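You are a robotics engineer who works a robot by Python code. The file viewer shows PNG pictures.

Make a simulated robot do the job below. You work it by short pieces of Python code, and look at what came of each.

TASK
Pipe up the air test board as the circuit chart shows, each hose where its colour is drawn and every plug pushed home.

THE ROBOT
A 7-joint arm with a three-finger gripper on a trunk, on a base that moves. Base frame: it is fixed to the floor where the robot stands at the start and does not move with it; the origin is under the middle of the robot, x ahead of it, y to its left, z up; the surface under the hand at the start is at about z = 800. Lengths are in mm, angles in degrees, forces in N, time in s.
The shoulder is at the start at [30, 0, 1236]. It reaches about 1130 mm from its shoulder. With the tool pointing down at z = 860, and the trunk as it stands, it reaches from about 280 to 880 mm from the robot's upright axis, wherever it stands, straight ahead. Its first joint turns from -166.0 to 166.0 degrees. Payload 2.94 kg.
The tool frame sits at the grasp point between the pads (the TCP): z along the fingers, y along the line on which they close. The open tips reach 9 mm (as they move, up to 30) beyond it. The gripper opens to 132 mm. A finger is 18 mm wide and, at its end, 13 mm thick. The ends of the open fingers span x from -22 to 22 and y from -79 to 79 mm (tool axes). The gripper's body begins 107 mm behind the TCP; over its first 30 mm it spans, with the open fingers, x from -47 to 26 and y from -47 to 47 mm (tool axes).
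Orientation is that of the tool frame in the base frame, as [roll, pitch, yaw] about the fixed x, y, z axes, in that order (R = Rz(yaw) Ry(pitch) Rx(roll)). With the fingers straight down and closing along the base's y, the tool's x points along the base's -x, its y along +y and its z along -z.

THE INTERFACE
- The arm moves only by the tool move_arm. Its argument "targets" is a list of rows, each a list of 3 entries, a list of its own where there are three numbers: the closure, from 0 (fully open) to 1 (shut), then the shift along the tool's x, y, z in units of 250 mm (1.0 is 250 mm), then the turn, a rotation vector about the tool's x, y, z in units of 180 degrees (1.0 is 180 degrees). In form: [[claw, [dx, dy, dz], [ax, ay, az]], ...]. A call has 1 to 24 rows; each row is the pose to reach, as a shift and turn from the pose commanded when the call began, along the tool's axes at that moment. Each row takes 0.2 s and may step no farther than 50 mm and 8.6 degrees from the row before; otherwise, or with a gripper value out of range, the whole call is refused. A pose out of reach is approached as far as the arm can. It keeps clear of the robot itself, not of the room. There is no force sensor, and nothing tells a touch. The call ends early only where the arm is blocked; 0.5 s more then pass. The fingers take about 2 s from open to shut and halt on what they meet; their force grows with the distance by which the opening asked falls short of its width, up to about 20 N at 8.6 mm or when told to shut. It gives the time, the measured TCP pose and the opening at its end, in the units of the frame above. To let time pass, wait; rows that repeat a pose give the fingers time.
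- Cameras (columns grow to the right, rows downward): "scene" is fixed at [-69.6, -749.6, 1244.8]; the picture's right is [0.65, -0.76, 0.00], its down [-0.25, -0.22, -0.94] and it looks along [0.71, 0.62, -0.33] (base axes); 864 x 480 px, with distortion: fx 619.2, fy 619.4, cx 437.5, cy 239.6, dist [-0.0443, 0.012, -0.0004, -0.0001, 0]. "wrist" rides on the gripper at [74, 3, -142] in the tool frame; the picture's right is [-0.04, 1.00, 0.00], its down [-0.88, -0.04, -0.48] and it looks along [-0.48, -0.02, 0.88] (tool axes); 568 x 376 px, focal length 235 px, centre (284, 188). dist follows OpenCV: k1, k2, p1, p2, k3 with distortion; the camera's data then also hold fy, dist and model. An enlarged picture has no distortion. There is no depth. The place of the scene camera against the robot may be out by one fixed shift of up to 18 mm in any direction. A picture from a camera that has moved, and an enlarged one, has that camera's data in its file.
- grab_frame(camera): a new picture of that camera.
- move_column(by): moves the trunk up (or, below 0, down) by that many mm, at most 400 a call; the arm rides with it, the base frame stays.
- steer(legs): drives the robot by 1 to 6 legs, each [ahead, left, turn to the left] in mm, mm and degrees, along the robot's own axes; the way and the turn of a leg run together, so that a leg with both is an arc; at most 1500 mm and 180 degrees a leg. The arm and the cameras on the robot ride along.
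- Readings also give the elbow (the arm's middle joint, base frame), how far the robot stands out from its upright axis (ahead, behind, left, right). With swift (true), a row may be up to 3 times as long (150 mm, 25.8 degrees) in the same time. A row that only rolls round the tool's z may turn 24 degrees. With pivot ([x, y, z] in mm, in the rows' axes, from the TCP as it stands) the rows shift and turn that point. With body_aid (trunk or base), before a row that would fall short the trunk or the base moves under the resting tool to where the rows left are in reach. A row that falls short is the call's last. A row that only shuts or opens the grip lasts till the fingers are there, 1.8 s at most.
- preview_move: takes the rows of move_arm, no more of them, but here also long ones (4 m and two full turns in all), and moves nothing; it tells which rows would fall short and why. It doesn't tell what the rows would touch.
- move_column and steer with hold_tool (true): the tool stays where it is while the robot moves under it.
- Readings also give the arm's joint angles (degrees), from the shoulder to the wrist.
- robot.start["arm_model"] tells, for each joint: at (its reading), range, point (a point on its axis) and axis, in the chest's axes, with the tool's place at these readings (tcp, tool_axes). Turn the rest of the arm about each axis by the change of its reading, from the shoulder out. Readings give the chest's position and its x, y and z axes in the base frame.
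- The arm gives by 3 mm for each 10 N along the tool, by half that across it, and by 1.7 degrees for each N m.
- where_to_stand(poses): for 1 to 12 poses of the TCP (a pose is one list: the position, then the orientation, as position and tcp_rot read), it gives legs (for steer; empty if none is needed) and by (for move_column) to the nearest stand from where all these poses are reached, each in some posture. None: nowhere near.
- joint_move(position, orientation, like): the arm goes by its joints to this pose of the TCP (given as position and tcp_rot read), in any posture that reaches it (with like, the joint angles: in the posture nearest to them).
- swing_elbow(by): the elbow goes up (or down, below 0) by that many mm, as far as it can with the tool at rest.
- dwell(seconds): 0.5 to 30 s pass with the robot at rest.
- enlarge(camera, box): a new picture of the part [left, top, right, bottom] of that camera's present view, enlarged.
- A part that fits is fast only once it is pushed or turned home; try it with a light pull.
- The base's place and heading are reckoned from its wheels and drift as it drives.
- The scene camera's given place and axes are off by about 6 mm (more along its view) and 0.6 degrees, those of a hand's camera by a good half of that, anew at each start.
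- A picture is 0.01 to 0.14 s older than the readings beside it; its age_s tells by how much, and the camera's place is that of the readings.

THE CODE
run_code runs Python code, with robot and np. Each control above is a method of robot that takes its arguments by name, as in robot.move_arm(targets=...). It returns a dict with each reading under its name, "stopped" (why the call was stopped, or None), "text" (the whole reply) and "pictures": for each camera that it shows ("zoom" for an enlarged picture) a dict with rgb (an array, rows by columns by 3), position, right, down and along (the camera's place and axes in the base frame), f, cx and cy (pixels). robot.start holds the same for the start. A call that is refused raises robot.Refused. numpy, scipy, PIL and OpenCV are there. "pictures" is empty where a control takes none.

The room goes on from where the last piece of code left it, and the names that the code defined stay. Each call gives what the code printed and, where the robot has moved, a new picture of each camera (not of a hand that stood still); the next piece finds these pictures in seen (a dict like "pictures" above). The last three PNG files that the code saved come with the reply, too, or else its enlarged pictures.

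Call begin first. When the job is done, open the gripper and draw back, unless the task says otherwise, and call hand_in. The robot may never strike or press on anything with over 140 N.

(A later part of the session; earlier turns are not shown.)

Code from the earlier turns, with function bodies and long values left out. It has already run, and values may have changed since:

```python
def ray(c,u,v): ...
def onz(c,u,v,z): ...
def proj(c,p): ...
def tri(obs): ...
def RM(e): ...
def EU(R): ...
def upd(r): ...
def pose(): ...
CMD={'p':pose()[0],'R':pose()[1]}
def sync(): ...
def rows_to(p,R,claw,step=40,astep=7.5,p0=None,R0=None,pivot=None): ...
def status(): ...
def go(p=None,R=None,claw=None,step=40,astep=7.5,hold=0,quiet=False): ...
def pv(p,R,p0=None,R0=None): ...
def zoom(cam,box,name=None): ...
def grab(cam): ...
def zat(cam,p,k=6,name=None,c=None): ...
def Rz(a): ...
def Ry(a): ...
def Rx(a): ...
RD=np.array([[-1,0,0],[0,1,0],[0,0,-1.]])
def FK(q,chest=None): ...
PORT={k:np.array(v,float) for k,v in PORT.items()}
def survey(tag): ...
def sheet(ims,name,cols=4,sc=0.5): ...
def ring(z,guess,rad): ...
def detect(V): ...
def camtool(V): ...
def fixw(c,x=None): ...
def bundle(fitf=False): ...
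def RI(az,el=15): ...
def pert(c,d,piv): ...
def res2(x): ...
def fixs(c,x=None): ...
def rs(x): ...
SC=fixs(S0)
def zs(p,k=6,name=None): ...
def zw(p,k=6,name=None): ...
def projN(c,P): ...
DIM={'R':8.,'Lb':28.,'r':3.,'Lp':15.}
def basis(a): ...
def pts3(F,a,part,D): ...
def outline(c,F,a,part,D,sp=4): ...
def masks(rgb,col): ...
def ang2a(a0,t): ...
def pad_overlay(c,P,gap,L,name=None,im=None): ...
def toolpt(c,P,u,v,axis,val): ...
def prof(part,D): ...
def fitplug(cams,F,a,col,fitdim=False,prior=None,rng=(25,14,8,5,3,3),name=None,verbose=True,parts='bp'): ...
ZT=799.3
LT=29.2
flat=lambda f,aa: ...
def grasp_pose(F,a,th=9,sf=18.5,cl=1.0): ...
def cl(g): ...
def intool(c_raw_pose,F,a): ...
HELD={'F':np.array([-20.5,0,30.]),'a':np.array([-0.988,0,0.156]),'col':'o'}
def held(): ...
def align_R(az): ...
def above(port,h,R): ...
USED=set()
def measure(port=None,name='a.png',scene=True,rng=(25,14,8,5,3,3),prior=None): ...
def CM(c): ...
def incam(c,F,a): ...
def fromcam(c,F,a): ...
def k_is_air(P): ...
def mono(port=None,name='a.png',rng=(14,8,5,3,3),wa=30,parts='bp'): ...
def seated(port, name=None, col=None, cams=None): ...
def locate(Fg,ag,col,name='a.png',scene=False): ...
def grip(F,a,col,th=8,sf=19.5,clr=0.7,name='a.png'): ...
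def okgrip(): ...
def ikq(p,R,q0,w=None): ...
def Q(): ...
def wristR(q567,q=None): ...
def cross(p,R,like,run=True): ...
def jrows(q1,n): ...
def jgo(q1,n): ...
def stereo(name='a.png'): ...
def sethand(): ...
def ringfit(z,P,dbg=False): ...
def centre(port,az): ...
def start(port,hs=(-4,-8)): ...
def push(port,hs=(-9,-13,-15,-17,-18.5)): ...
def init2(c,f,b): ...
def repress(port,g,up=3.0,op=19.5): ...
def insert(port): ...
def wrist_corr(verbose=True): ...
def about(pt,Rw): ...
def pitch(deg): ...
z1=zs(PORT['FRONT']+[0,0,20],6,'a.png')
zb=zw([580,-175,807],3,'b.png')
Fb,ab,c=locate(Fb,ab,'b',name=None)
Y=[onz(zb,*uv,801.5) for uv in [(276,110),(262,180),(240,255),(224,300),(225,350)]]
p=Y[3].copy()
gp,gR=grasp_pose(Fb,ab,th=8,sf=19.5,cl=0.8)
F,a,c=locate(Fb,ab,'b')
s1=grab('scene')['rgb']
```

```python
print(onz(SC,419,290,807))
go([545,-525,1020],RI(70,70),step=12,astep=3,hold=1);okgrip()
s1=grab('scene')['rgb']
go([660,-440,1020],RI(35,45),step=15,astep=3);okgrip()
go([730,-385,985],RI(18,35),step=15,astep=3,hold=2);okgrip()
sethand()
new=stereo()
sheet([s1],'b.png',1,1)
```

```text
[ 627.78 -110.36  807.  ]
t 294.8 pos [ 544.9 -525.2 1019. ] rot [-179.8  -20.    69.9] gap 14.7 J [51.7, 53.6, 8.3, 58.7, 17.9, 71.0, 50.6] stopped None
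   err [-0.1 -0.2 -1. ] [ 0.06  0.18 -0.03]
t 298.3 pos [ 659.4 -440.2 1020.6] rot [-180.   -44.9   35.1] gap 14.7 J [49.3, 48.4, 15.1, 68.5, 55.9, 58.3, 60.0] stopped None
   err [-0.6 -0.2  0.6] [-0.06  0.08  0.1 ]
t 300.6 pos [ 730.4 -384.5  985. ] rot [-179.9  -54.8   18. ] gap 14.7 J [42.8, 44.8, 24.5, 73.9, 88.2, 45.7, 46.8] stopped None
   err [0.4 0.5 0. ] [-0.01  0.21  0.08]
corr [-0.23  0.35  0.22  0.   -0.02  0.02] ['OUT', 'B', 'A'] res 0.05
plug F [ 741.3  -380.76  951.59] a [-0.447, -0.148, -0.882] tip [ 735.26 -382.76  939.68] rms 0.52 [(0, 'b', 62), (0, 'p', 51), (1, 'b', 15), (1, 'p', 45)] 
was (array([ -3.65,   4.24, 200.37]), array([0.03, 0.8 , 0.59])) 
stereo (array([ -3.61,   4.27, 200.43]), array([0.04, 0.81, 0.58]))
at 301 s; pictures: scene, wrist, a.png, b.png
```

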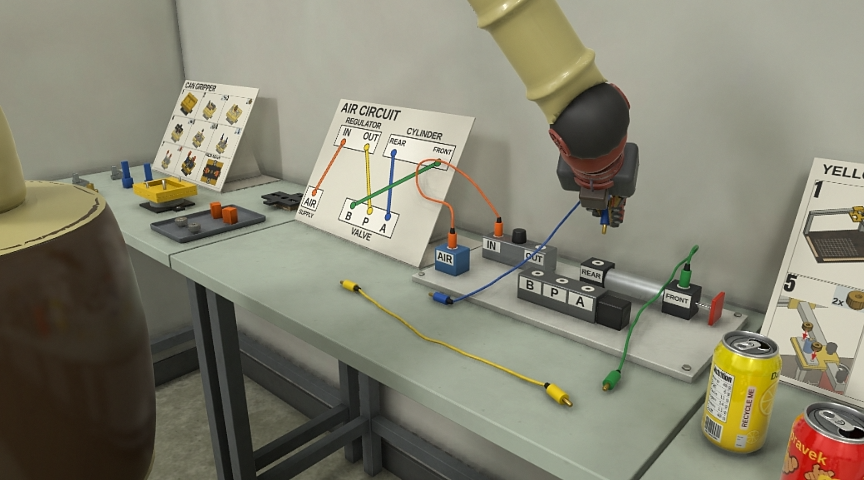

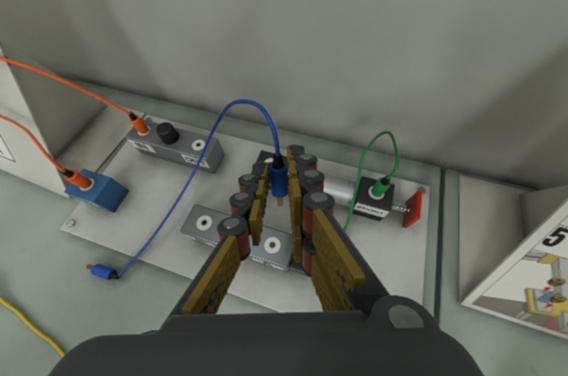

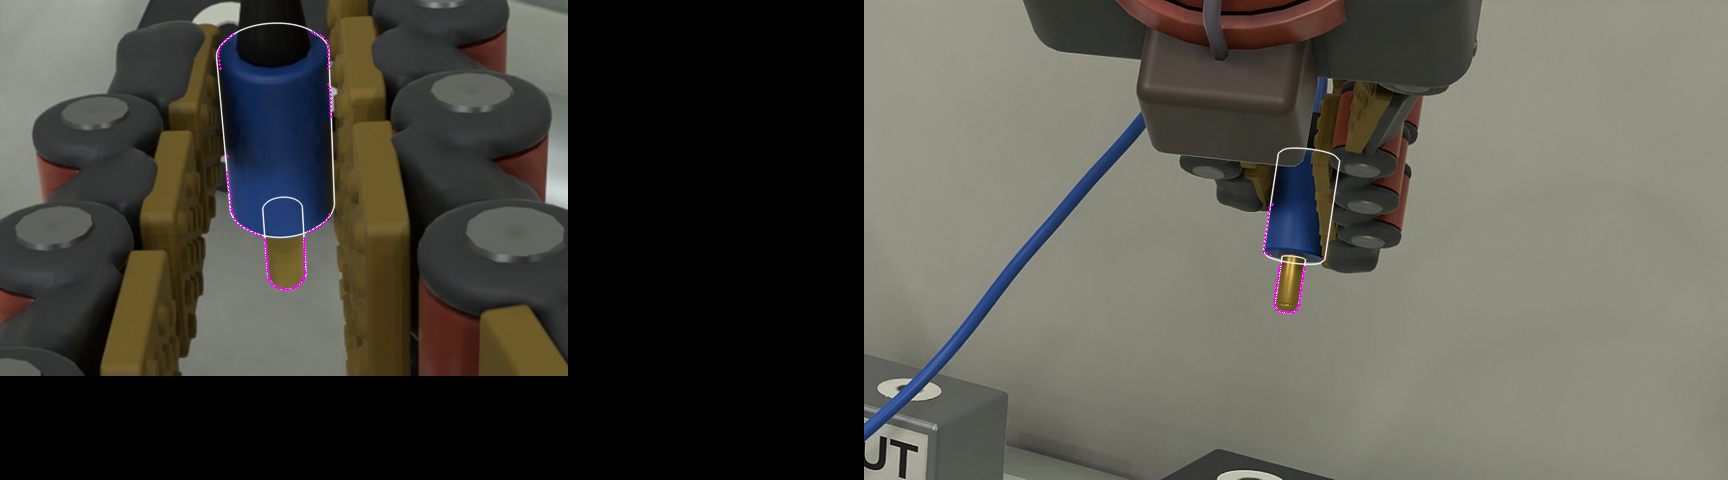

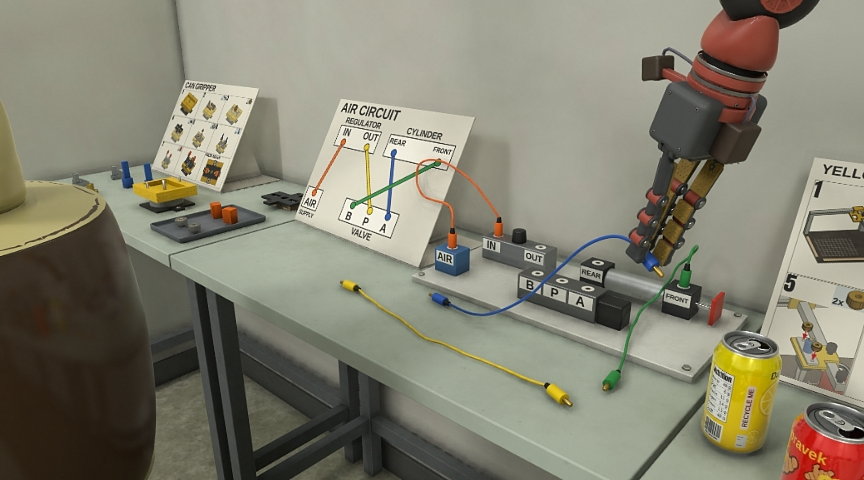

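```python
HELD['cam']=new;sethand()
R=align_R(2)
go(above('REAR',50,R),R,step=15,astep=3);okgrip()
go(above('REAR',13,R),R,step=8,hold=2);okgrip()
c=centre('REAR',2)
sheet([c['rgb'],zw(PORT['REAR'],2.5)['rgb']],'a.png',2,1)
zs([740,-340,870],4,'b.png')
```

```text
t 303.2 pos [ 796.1 -338.2  943.8] rot [-178.7  -82.6    1. ] gap 14.7 J [35.0, 53.2, 37.5, 66.2, 138.7, 64.8, 15.2] stopped None
   err [ 0.12 -0.18  0.26] [0.02 0.32 0.29]
t 304.6 pos [ 793.9 -337.6  906.7] rot [-178.7  -82.6    1. ] gap 14.7 J [34.9, 58.2, 37.1, 62.6, 139.1, 65.6, 14.4] stopped None
   err [-2.08  0.42  0.16] [0.02 0.32 0.29]
corr [-1.26  0.39 -0.4  -0.    0.02  0.03] ['OUT', 'REAR'] res 0.00
moved in hand [ 0.11  0.09 -0.1 ] [-0.02  0.33 -0.46]
tip-port [-1.24  1.58 13.1 ] F-port [-1.02  1.58 26.6 ] tilt [-0.91 -0.01] cmd F-port [-1.02  1.58 26.6 ]
corr [-0.73 -1.06  0.58  0.05  0.   -0.  ] ['OUT', 'REAR'] res 0.01
moved in hand [ 0.11  0.1  -0.1 ] [-0.1   0.33 -0.46]
tip-port [ 0.71 -0.62  8.24] F-port [ 0.63 -0.63 21.74] tilt [0.33 0.04] cmd F-port [ 0.63 -0.63 21.74]
corr [-0.66  1.8  -0.63  0.    0.01  0.02] ['OUT', 'REAR'] res 0.00
moved in hand [ 0.16  0.04 -0.05] [ 0.01  0.17 -0.23]
tip-port [-0.26  0.31  3.46] F-port [-0.41  0.35 16.96] tilt [ 0.65 -0.15] cmd F-port [-0.41  0.35 16.96]
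at 306 s; pictures: scene, wrist, a.png, b.png
```

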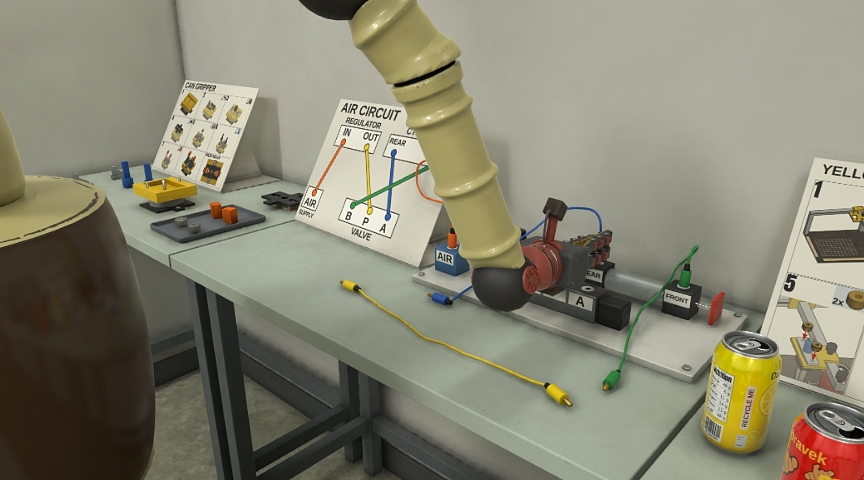

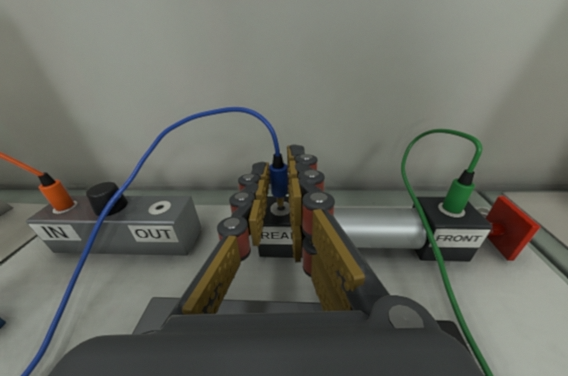

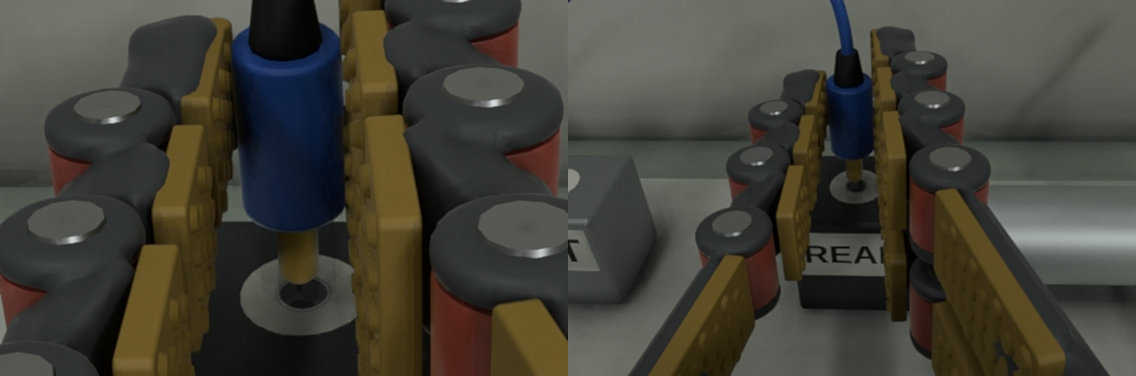

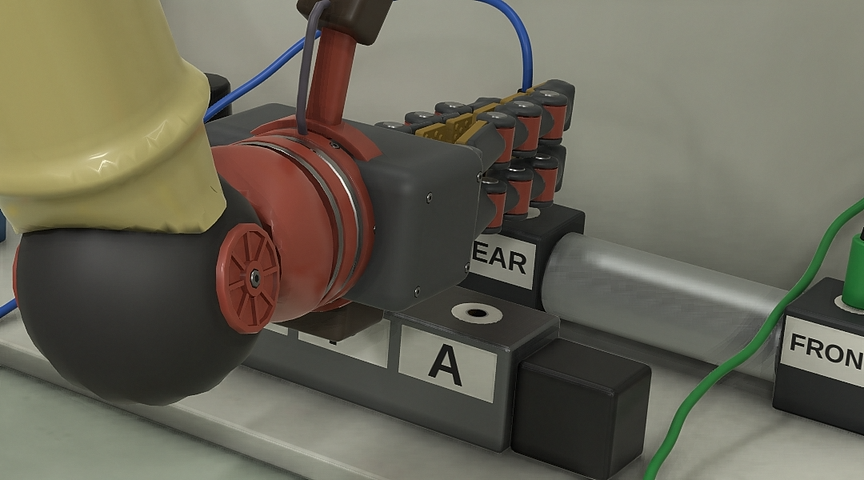

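```python
def push(port,hs=(-9,-13,-15,-16.5,-18,-19)):
    ims=[]
    for h in hs:
        go(above(port,h,CMD['R']),step=2,hold=2,quiet=True)
        F,a,c=mono(port,name=None,parts='b',wa=200);ims.append(c['rgb']);okgrip()
        g=F[2]-PORT[port][2]
        if g<2.2 or F[2]-held()[0][2]>7: break
    return ims,g
def repress(port,g,op=19.5):
    go(above(port,g-DIM['Lp']+0.3,CMD['R']),step=2,hold=1,quiet=True)
    go(claw=cl(op),hold=2,quiet=True)
    up=max(2.5,g+1.0)
    go(CMD['p']+[0,0,up]+CMD['R'][:,2]*1.0,step=2,hold=1,quiet=True)
    go(*about(PORT[port]+[0,0,15],pitch(0.7)),hold=1,quiet=True)
    pf=CMD['p'].copy()
    go(claw=1.0,hold=3,quiet=True);okgrip()
    for d in [5,6.5,8,9.5,11]:
        go(pf+[0,0,-d],step=2,hold=2)
        F,a,c=seated(port);g2=F[2]-PORT[port][2]
        if g2<0.35: break
    go(pf+[0,0,-g-1.0],step=2,quiet=True)
    go(claw=cl(op+1),hold=2,quiet=True)
    F,a,c2=seated(port)
    return [c['rgb'],c2['rgb']]
def insert(port):
    ims=start(port,(-4,))
    F,a,c=mono(port,name=None,parts='b',wa=200)
    assert F[2]-held()[0][2]<1.8
    i2,g=push(port);ims+=i2
    if g<4.0: ims+=repress(port,g)
    sheet(ims[-6:],'a.png',3,1)
insert('REAR')
```

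```text
corr [-0.15  0.51  0.66  0.01 -0.    0.03] ['OUT', 'REAR'] res 0.00
moved in hand [ 0.14  0.08 -0.03] [ 0.28  0.07 -0.1 ]
tip-port [-0.22 -0.22 -3.36] F-port [-0.41 -0.15 10.14] tilt [ 0.84 -0.32] cmd F-port [0.  0.  9.5]
corr [-0.15  0.51  0.67  0.01 -0.    0.03] ['OUT', 'REAR'] res 0.00
moved in hand [ 0.14  0.08 -0.03] [ 0.28  0.06 -0.1 ]
tip-port [-0.22 -0.23 -3.36] F-port [-0.42 -0.15 10.14] tilt [ 0.85 -0.32] cmd F-port [0.  0.  9.5]
corr [ 0.23  0.56 -0.4   0.04  0.   -0.05] ['OUT', 'REAR'] res 0.01
moved in hand [0.03 0.04 0.02] [ 0.08  0.02 -0.02]
tip-port [-0.13 -0.1  -7.58] F-port [-0.34 -0.07  5.92] tilt [ 0.9  -0.11] cmd F-port [0.  0.  4.5]
corr [-0.98 -0.52  0.53  0.02  0.    0.03] ['OUT', 'REAR'] res 0.01
moved in hand [-0.02  0.05 -0.  ] [-0.03  0.01 -0.01]
tip-port [ 0.07  0.   -9.27] F-port [-0.23 -0.01  4.23] tilt [1.29 0.05] cmd F-port [0.  0.  0.5]
corr [-0.17 -0.76  0.49  0.01 -0.    0.01] ['OUT', 'REAR'] res 0.01
moved in hand [-0.17  0.11  0.02] [-0.31  0.07 -0.06]
tip-port [  0.69  -0.02 -10.12] F-port [ 0.35 -0.1   3.38] tilt [1.43 0.35] cmd F-port [ 0.   0.  -1.5]
corr [-0.14 -0.8   0.57  0.01 -0.    0.01] ['OUT', 'REAR'] res 0.01
moved in hand [-0.17  0.12  0.01] [-0.31  0.04 -0.02]
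tip-port [  0.71  -0.05 -10.21] F-port [ 0.35 -0.12  3.28] tilt [1.57 0.31] cmd F-port [ 0.  0. -3.]
corr [-0.12  0.32  0.16  0.01 -0.    0.01] ['OUT'] res 0.00
moved in hand [-0.19  0.07 -0.01] [-0.35  0.01  0.02]
tip-port [  0.69   0.08 -11.87] F-port [0.3  0.02 1.63] tilt [1.66 0.23] cmd F-port [ 0.   0.  -4.5]
t 318.6 pos [ 798.5 -338.9  882.5] rot [-178.5  -83.4    0.7] gap 14.7 J [34.9, 62.6, 36.3, 59.0, 139.2, 66.3, 14.4] stopped None
   err [0.81 0.37 3.77] [ 0.1  -0.6   0.19]
corr [ 0.04  0.02  0.08  0.   -0.   -0.  ] ['OUT'] res 0.00
REAR F-port [-0.    0.03  1.08] tilt [ 0.12 -0.53]
t 319.3 pos [ 797.9 -340.2  881.8] rot [-178.4  -83.4    0.6] gap 14.7 J [34.9, 62.8, 36.2, 58.8, 139.1, 66.3, 14.4] stopped None
   err [ 0.21 -0.93  4.57] [ 0.12 -0.6   0.19]
corr [-0.03  0.12  0.09  0.01 -0.    0.  ] ['OUT'] res 0.00
REAR F-port [ 0.    0.   -0.27] tilt [ 0.09 -0.12]
corr [-0.12  0.24  0.09  0.01  0.    0.01] ['OUT'] res 0.00
REAR F-port [ 0.01 -0.03 -0.49] tilt [-0.32  0.94]
at 321 s; pictures: scene, wrist, a.png
```

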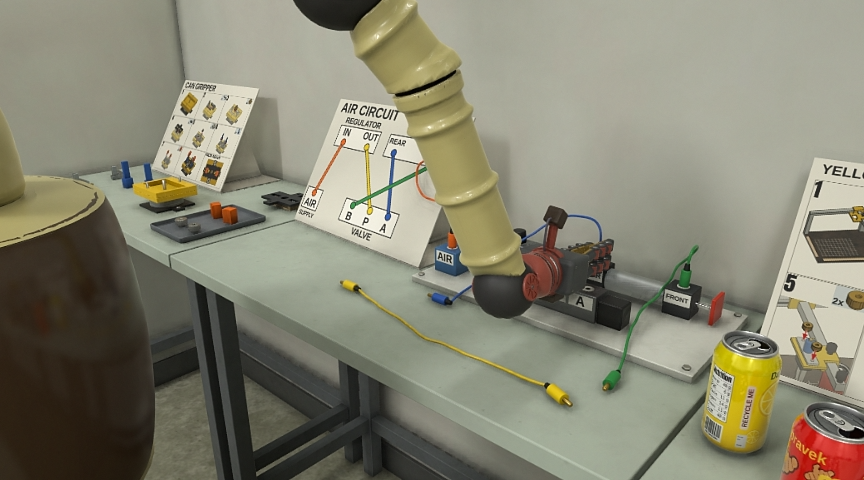

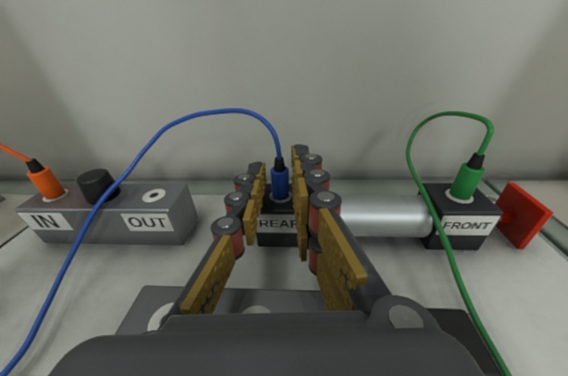

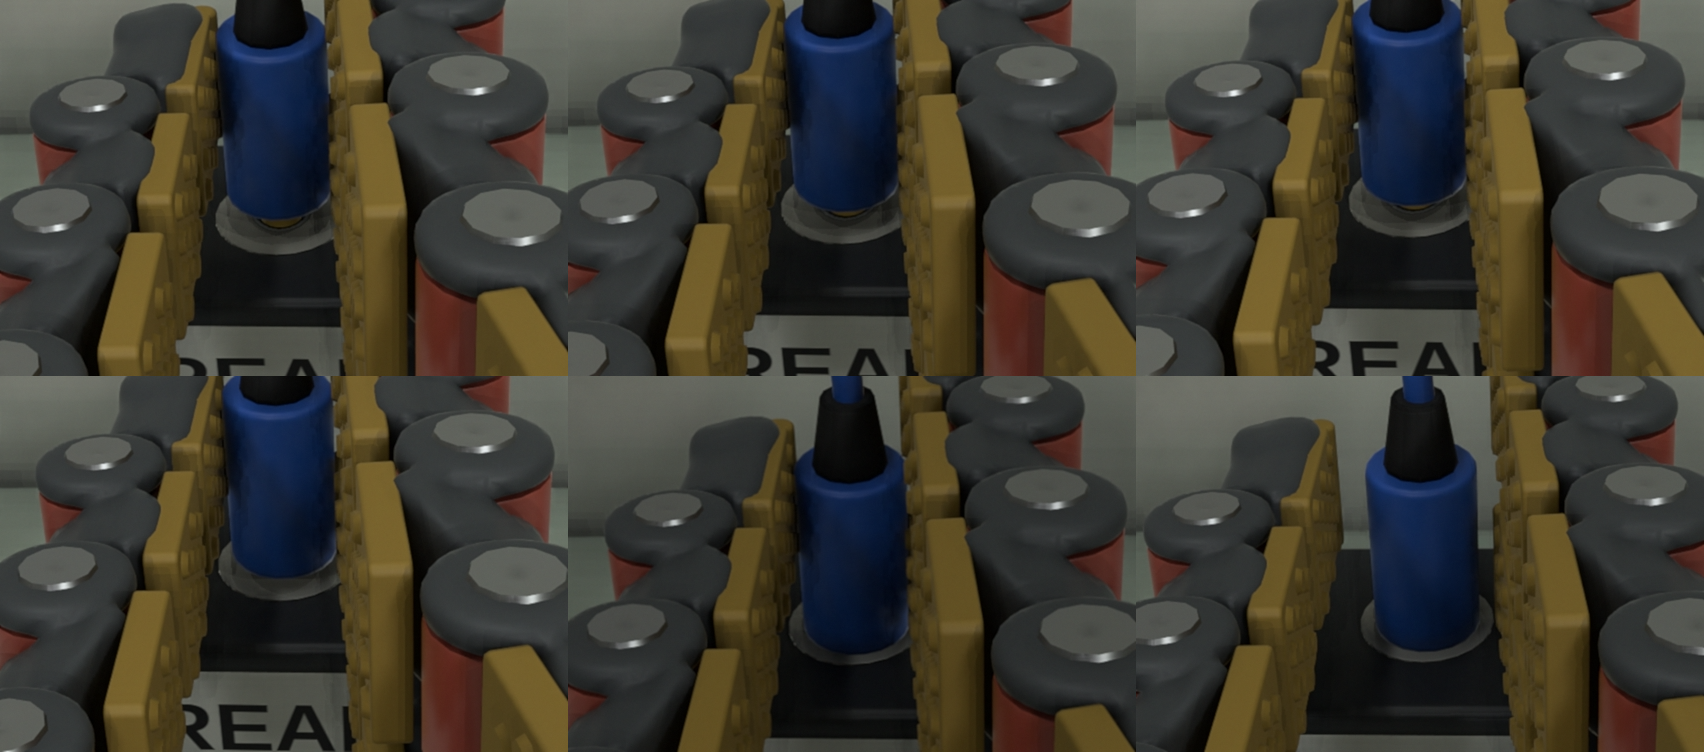

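```python
def retreat(port):
    go(CMD['p']-CMD['R'][:,2]*45+[0,0,12],step=10,quiet=True)
    F,a,c=seated(port)
    USED.add(port)
retreat('REAR')
go(CMD['p']+[-70,-10,70],RI(8,20),step=20,astep=4)
go([600,-350,1030],RI(35,55),step=30,astep=6)
z1=zs(PORT['REAR']+[0,0,20],6,'a.png')
F,a,c=seated('REAR',cams=[z1])
go([560,-280,1030],Rz(-60)@RD,step=30,astep=8)
go([560,-220,1030],Rz(30)@RD,step=30,astep=8)
p=onz(SC,440,299,807);print(p)
go([600,-180,960],Rz(95)@RD,step=30,astep=8,claw=cl(24),hold=2)
zb=zw(p,3,'b.png')
```

```text
corr [-0.01  0.75 -0.79  0.03 -0.14  0.08] ['OUT', 'P', 'REAR'] res 0.06
REAR F-port [ 0.   -0.05 -0.59] tilt [-0.3   1.06]
t 324.7 pos [ 683.2 -350.6  968.6] rot [179.8 -70.3   8. ] gap 21.0 J [43.8, 38.9, 39.5, 81.0, 120.2, 58.8, 18.6] stopped None
   err [ 0.13  0.24 -0.14] [-0.03 -0.31 -0.19]
t 327.2 pos [ 598.7 -349.3 1030.6] rot [-179.8  -34.8   35. ] gap 21.0 J [44.7, 32.6, 20.0, 87.9, 51.8, 45.6, 60.8] stopped None
   err [-1.3  0.7  0.6] [0.02 0.26 0.11]
REAR F-port [ 0.01 -0.02 -0.36] tilt [-0.4   0.82]
t 330.2 pos [ 560.7 -280.  1030.7] rot [179.9   0.2 120.3] gap 21.0 J [28.0, 25.7, 20.6, 92.0, 0.1, 41.4, 31.6] stopped None
   err [0.7 0.  0.7] [-0.12 -0.19  0.3 ]
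t 333.1 pos [ 560.1 -219.4 1031.2] rot [-179.9    0.1 -149.9] gap 21.0 J [22.5, 22.2, 22.7, 95.5, 0.0, 39.3, -52.6] stopped None
   err [0.1 0.6 1.2] [-0.04 -0.14  0.1 ]
[ 623.57 -160.55  807.  ]
t 335.9 pos [ 600.8 -180.1  960. ] rot [179.9   0.2 -84.8] gap 24.2 J [17.6, 30.2, 24.6, 89.9, 0.1, 35.2, -113.0] stopped None
   err [ 0.8 -0.1  0. ] [0.19 0.12 0.2 ]
at 336 s; pictures: scene, wrist, a.png, b.png
```

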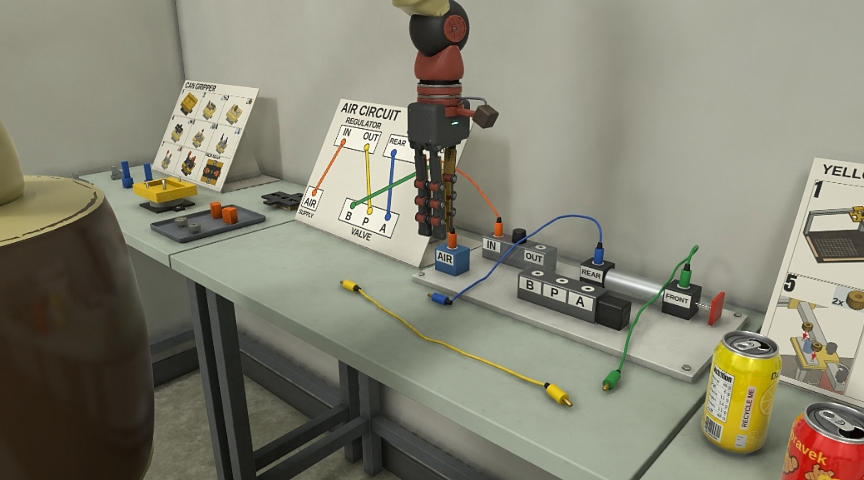

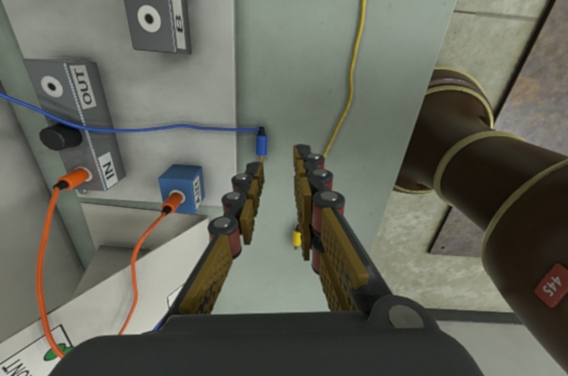

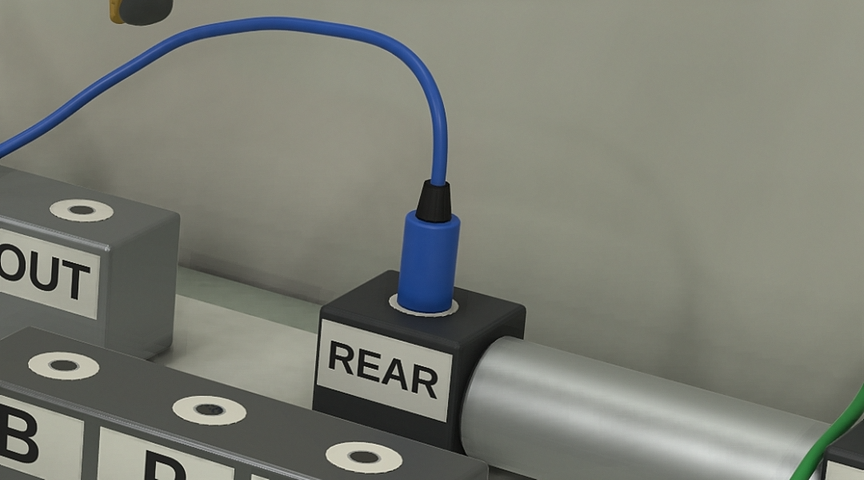

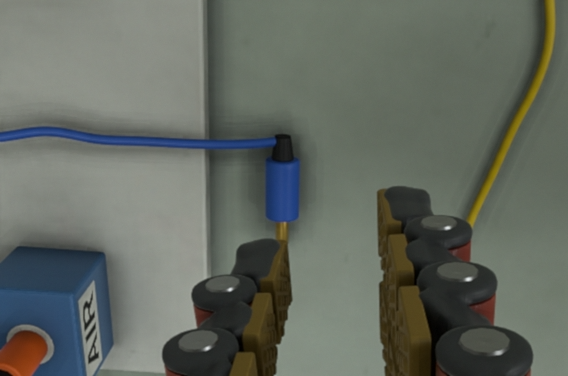

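```python
F,a,c=locate(*init2(zb,(282,217),(283,162)),'b',name=None)
gp,gR=grasp_pose(F,a,th=8,sf=20,cl=0.8)
go(gp+[0,0,30],gR,step=20,astep=4,hold=2)
F,a,c=locate(F,a,'b',name='b.png')
grip(F,a,'b',th=8,sf=20.0,clr=0.8);okgrip()
go(CMD['p']+[0,0,40],step=10);okgrip()
go([600,-230,980],Rz(105)@RD,step=20,astep=4);okgrip()
for az in [0,6,12]:
    R=align_R(az);p=above('A',0,R)
    print(az,ikq(p,R,[45,50,42,68,-50,-70,-160]))
```

```text
plug F [ 624.35 -147.14  806.8 ] a [-0.001, 1.0, 0.0] tip [ 624.33 -133.64  806.8 ] rms 0.25 [(0, 'b', 73), (0, 'p', 30)] 
t 337.8 pos [ 622.8 -171.4  862.8] rot [-179.9    7.8  -89.9] gap 24.2 J [19.5, 42.5, 25.9, 80.6, 13.4, 34.0, -120.9] stopped None
   err [-1.58 -0.2   0.68] [-0.2 -0.1  0. ]
plug F [ 623.94 -147.14  806.85] a [-0.002, 1.0, 0.0] tip [ 623.91 -133.64  806.85] rms 0.39 [(0, 'b', 102), (0, 'p', 49)] 
t 339.0 pos [ 624.7 -171.9  833. ] rot [179.9   7.8 -89.9] gap 24.2 J [19.4, 45.6, 26.6, 78.5, 13.9, 32.4, -121.4] stopped None
   err [ 0.71 -0.7   0.88] [-0.2   0.1  -0.01]
t 341.4 pos [ 623.9 -170.1  830.4] rot [-179.9    8.   -89.8] gap 15.0 J [19.5, 45.6, 26.7, 78.5, 14.5, 32.5, -122.1] stopped None
   err [-0.09  1.1  -1.72] [ 0.   -0.1   0.06]
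plug F [ 622.93 -146.74  806.79] a [-0.007, 1.0, 0.0] tip [ 622.83 -133.24  806.8 ] rms 0.58 [(0, 'b', 110), (0, 'p', 50)] 
cam (array([ -3.41,   4.87, 199.95]), array([0.04, 0.8 , 0.59])) tool [-19.85   0.94  26.63] [-0.99  0.    0.14]
t 342.8 pos [ 624.2 -171.   870.9] rot [-179.9    8.   -89.8] gap 15.0 J [19.5, 41.6, 26.0, 80.7, 13.6, 35.0, -121.0] stopped None
   err [ 0.21  0.2  -1.22] [ 0.   -0.1   0.06]
t 345.3 pos [ 598.4 -231.4  979.8] rot [179.8   0.2 -75. ] gap 15.0 J [22.2, 29.9, 24.3, 86.9, 0.1, 38.8, -127.2] stopped None
   err [-1.6 -1.4 -0.2] [0.14 0.24 0.  ]
0 [  43.45   53.94   43.46   67.6   -45.98  -71.44 -168.93]
6 [  45.56   55.9    41.8    64.58  -54.95  -71.48 -165.2 ]
12 [  47.27   58.33   39.77   61.1   -63.53  -72.09 -161.06]
at 345 s; pictures: scene, wrist, b.png, a.png
```

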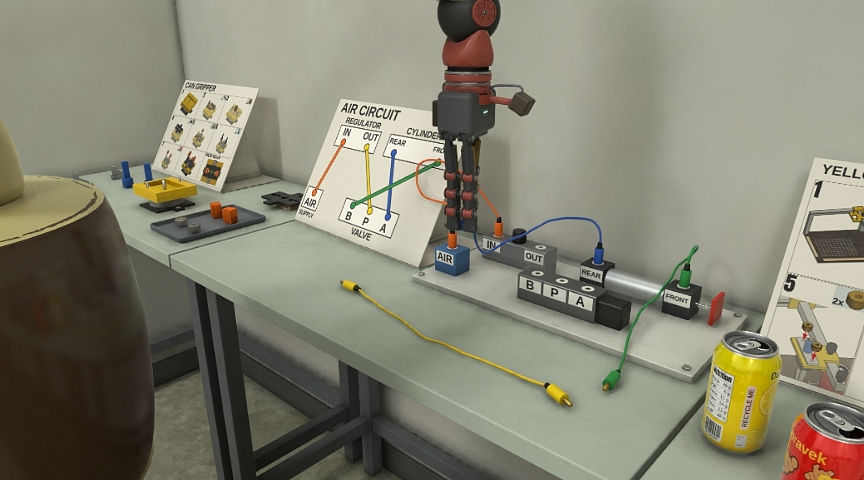

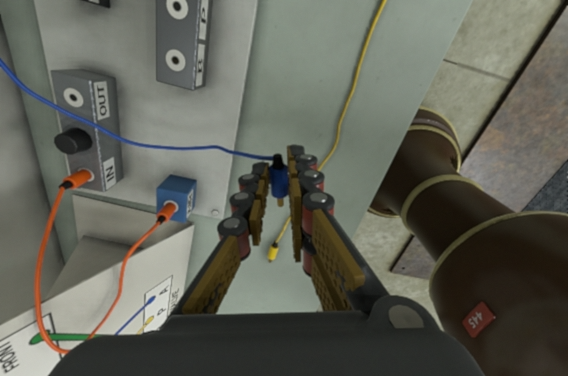

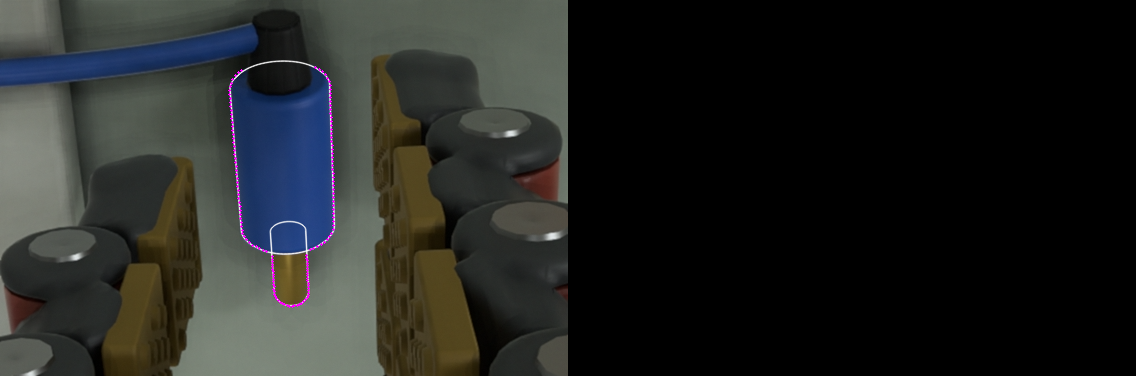

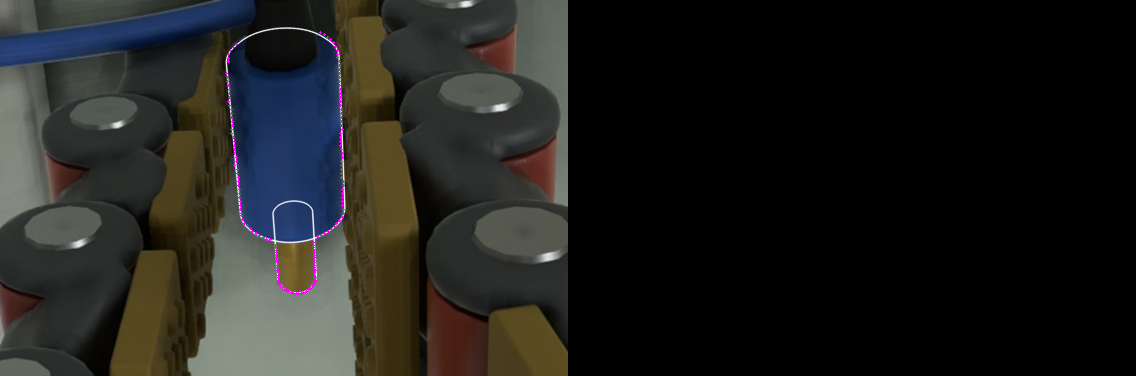

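```python
R=wristR([-15,25,-142]);go([590,-290,1000],R,step=20,astep=4);okgrip()
R=wristR([-38,12,-148]);go([590,-350,1000],R,step=20,astep=4);okgrip()
q1=Q();q1[5]=-16
rows,ps,R1=jrows(q1,5);print(ps[-1],np.linalg.norm(ps-[822,-337,892],axis=1).max())
assert abs(q1[6])<166
jgo(q1,5);okgrip()
go([680,-370,1040],RI(18,38),step=15,astep=3,hold=2);okgrip()
sethand();new=stereo()
```

```text
t 347.9 pos [ 590.6 -291.  1001.5] rot [-180.   -15.9  -47.2] gap 15.0 J [25.0, 22.1, 28.2, 94.2, -16.4, 21.1, -143.2] stopped None
   err [ 0.6 -1.   1.5] [-0.3   0.23  0.09]
t 350.1 pos [ 590.3 -350.2 1001.6] rot [170.  -25.2 -18.7] gap 15.0 J [30.1, 18.7, 35.0, 93.4, -40.1, 8.0, -150.5] stopped None
   err [ 0.3 -0.2  1.6] [-0.09 -0.07  0.35]
[ 684.36 -322.47 1052.52] 240.89800547731667
t 352.3 pos [ 684.  -322.2 1053. ] rot [-179.3  -45.6  -17. ] gap 15.0 J [30.0, 17.2, 37.0, 91.9, -42.3, -14.9, -147.8] stopped None
[-0.36  0.27  0.48] [ 0.01  0.31 -0.03]
t 355.5 pos [ 680.1 -368.1 1039.5] rot [-179.9  -51.9   17.9] gap 15.0 J [44.2, 36.1, 21.2, 86.7, -95.2, -44.5, -132.2] stopped None
   err [ 0.1  1.9 -0.5] [ 0.03  0.11 -0.02]
corr [ 0.69 -0.38 -0.11 -0.05 -0.02  0.06] ['OUT', 'P'] res 0.01
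plug F [ 688.17 -365.37 1006.84] a [-0.483, -0.156, -0.861] tip [ 681.64 -367.48  995.21] rms 0.54 [(0, 'b', 59), (0, 'p', 50), (1, 'b', 20), (1, 'p', 45)] 
was (array([ -3.41,   4.87, 199.95]), array([0.04, 0.8 , 0.59])) 
stereo (array([ -3.5,   4.8, 199.2]), array([0.04, 0.81, 0.58]))
at 355 s; pictures: scene, wrist, a.png
```

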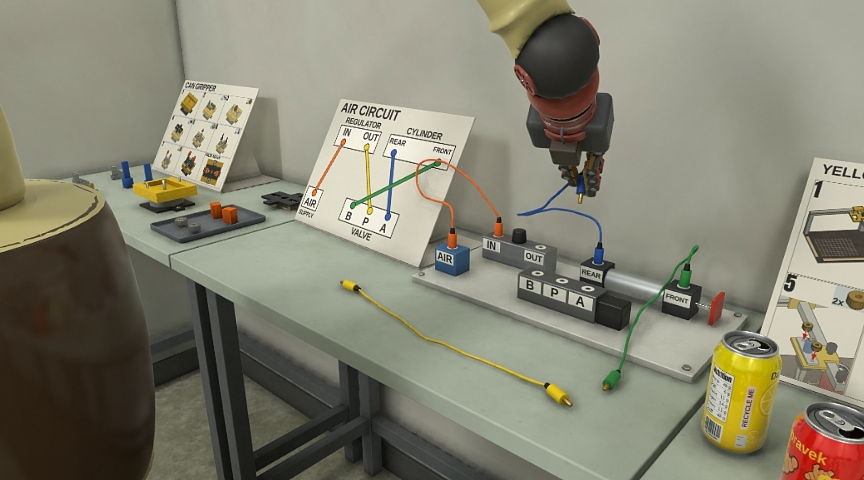

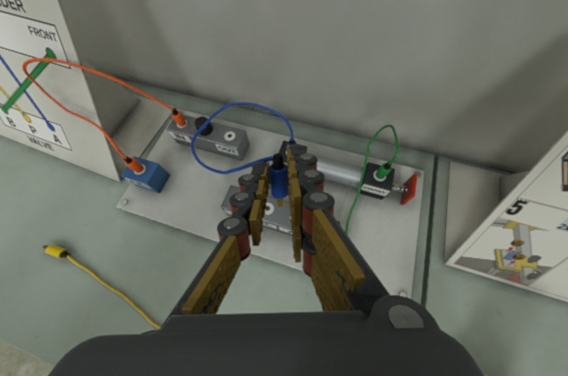

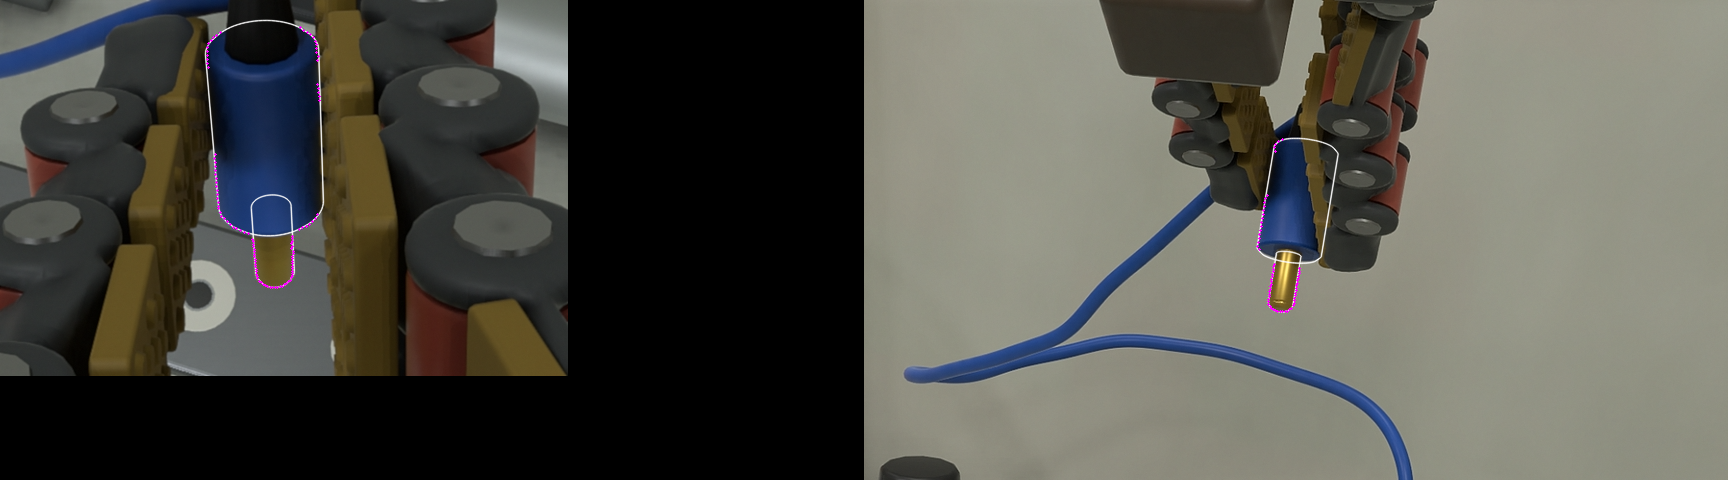

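```python
HELD['cam']=new;sethand()
go([740,-470,1130],RI(12,25),step=15,astep=3);okgrip()
s1=grab('scene')['rgb']
go([760,-570,1120],RI(8,15),step=10,astep=3,hold=2);okgrip()
s2=grab('scene')['rgb']
print(np.linalg.norm(held()[0]-held()[1]*36-[822,-337,892]))
sheet([s1,s2],'a.png',2,1)
```

```text
t 357.9 pos [ 740.7 -469.1 1130.8] rot [179.7 -65.   12.5] gap 15.0 J [47.9, 42.4, 16.3, 73.9, -89.9, -51.8, -126.4] stopped None
   err [0.7 0.9 0.8] [-0.12 -0.03  0.23]
t 360.8 pos [ 759.1 -569.9 1119.6] rot [179.1 -75.    8.9] gap 15.0 J [52.1, 56.4, 13.3, 58.2, -83.4, -57.6, -126.3] stopped None
   err [-0.9  0.1 -0.4] [-0.23 -0.03  0.03]
331.5469817612177
at 361 s; pictures: scene, wrist, a.png
```

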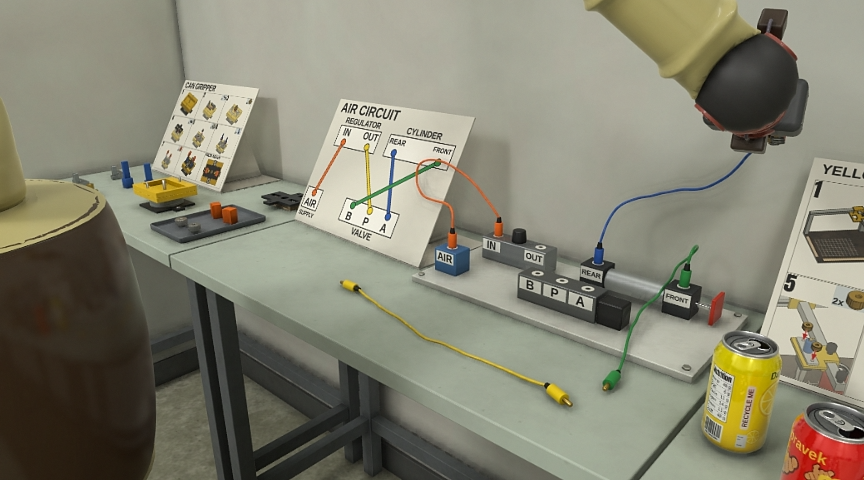

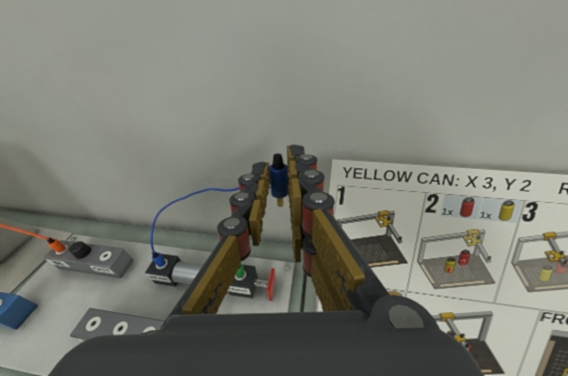

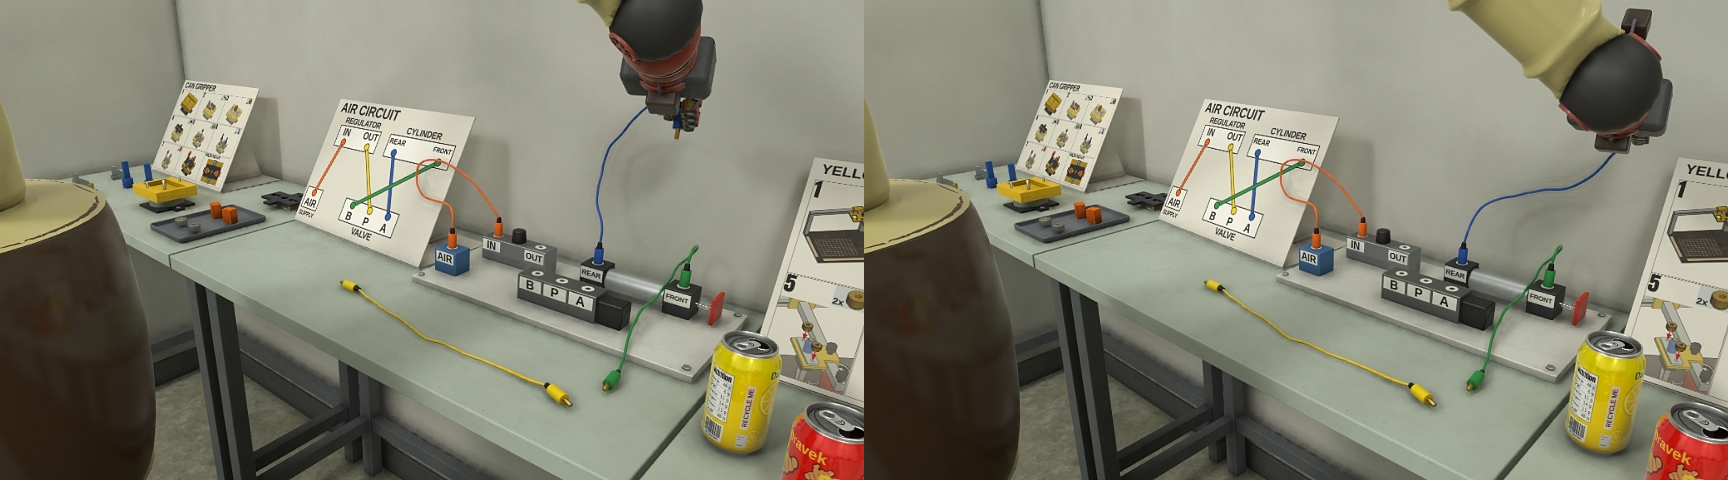

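```python
go([690,-500,1060],RI(8,12),step=12,astep=3,hold=1);okgrip()
s1=zs([760,-420,950],2)['rgb'];w1=grab('wrist')['rgb']
R=align_R(8)
go([650,-400,990],R,step=12,astep=3,hold=2);okgrip()
s2=zs([760,-420,950],2)['rgb']
sheet([s1,s2,w1],'a.png',2,1)
```

```text
t 363.4 pos [ 689.4 -500.  1059.1] rot [-179.3  -77.8    7.6] gap 15.0 J [53.4, 47.4, 24.7, 72.3, -73.2, -63.9, -145.5] stopped None
   err [-0.6  0.  -0.9] [0.12 0.22 0.28]
t 366.0 pos [ 649.6 -399.9  988.8] rot [179.  -82.4   8.8] gap 15.0 J [50.9, 46.3, 35.1, 80.2, -62.2, -73.4, -164.0] stopped None
   err [-0.4  0.1 -1.2] [-0.09  0.   -0.19]
at 366 s; pictures: scene, wrist, a.png
```

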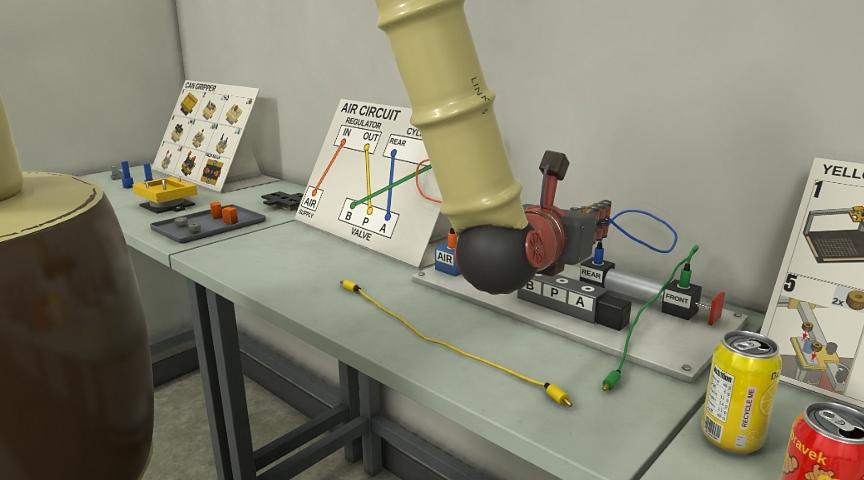

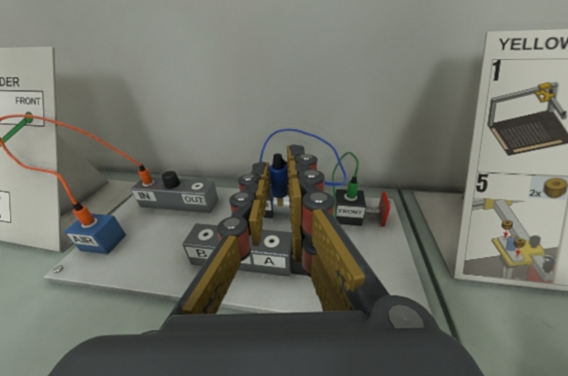

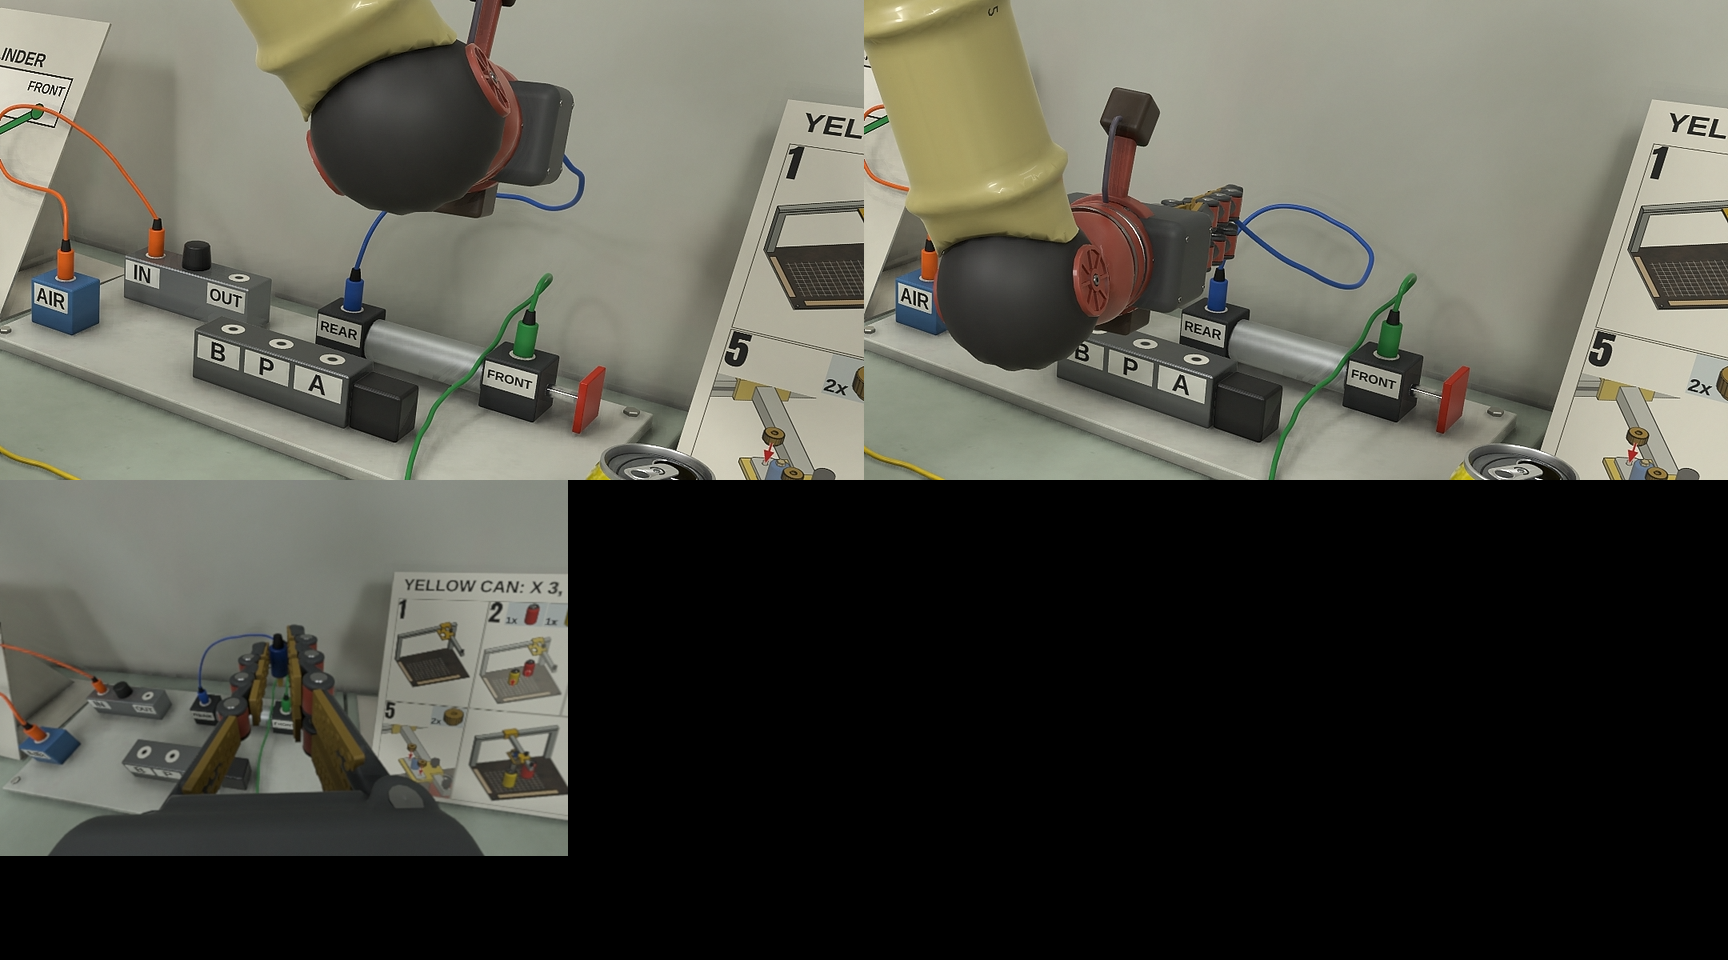

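```python
go(above('A',45,R),R,step=12,astep=3);okgrip()
go(above('A',13,R),R,step=8,hold=2);okgrip()
c=centre('A',8);status()
sheet([c['rgb'],zw(PORT['A'],2.5)['rgb']],'a.png',2,1)
zs([740,-400,890],3,'b.png')
```

```text
t 368.3 pos [ 693.4 -379.6  938.9] rot [178.8 -82.3   9. ] gap 15.0 J [46.2, 53.6, 34.9, 73.5, -57.4, -72.4, -165.2] stopped None
   err [ 0.35 -1.1   0.65] [-0.13  0.1  -0.19]
t 369.9 pos [ 693.4 -379.5  906.7] rot [178.7 -82.3   9.1] gap 15.0 J [46.2, 57.7, 35.0, 70.2, -57.2, -72.8, -165.9] stopped None
   err [ 0.35 -1.    0.45] [-0.14  0.1  -0.19]
corr [-1.47 -0.65 -0.19  0.03 -0.01  0.  ] ['OUT', 'B', 'A'] res 0.01
moved in hand [-0.09  0.07 -0.1 ] [ 0.18  0.28 -0.41]
tip-port [ 0.56 -1.08 13.47] F-port [ 0.71 -0.98 26.97] tilt [-0.62 -0.39] cmd F-port [ 0.71 -0.98 26.97]
corr [-0.52 -0.93  0.04  0.08 -0.04  0.04] ['OUT', 'B', 'A'] res 0.01
moved in hand [-0.09  0.12 -0.07] [ 0.18  0.22 -0.32]
tip-port [0.04 0.61 7.61] F-port [ 0.09  0.61 21.11] tilt [-0.21  0.01] cmd F-port [ 0.09  0.61 21.11]
corr [-0.78  0.3  -0.64  0.06  0.04 -0.02] ['OUT', 'B', 'A'] res 0.02
moved in hand [-0.07  0.09 -0.12] [ 0.15  0.33 -0.47]
tip-port [-0.   -0.08  2.76] F-port [-0.06 -0.09 16.26] tilt [0.26 0.03] cmd F-port [-0.06 -0.09 16.26]
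t 371.7 pos [ 691.2 -378.2  895.3] rot [-179.2  -83.3    7.1] gap 15.0 J [46.3, 59.7, 35.0, 68.6, -56.9, -74.1, -166.1] stopped None
at 372 s; pictures: scene, wrist, a.png, b.png
```

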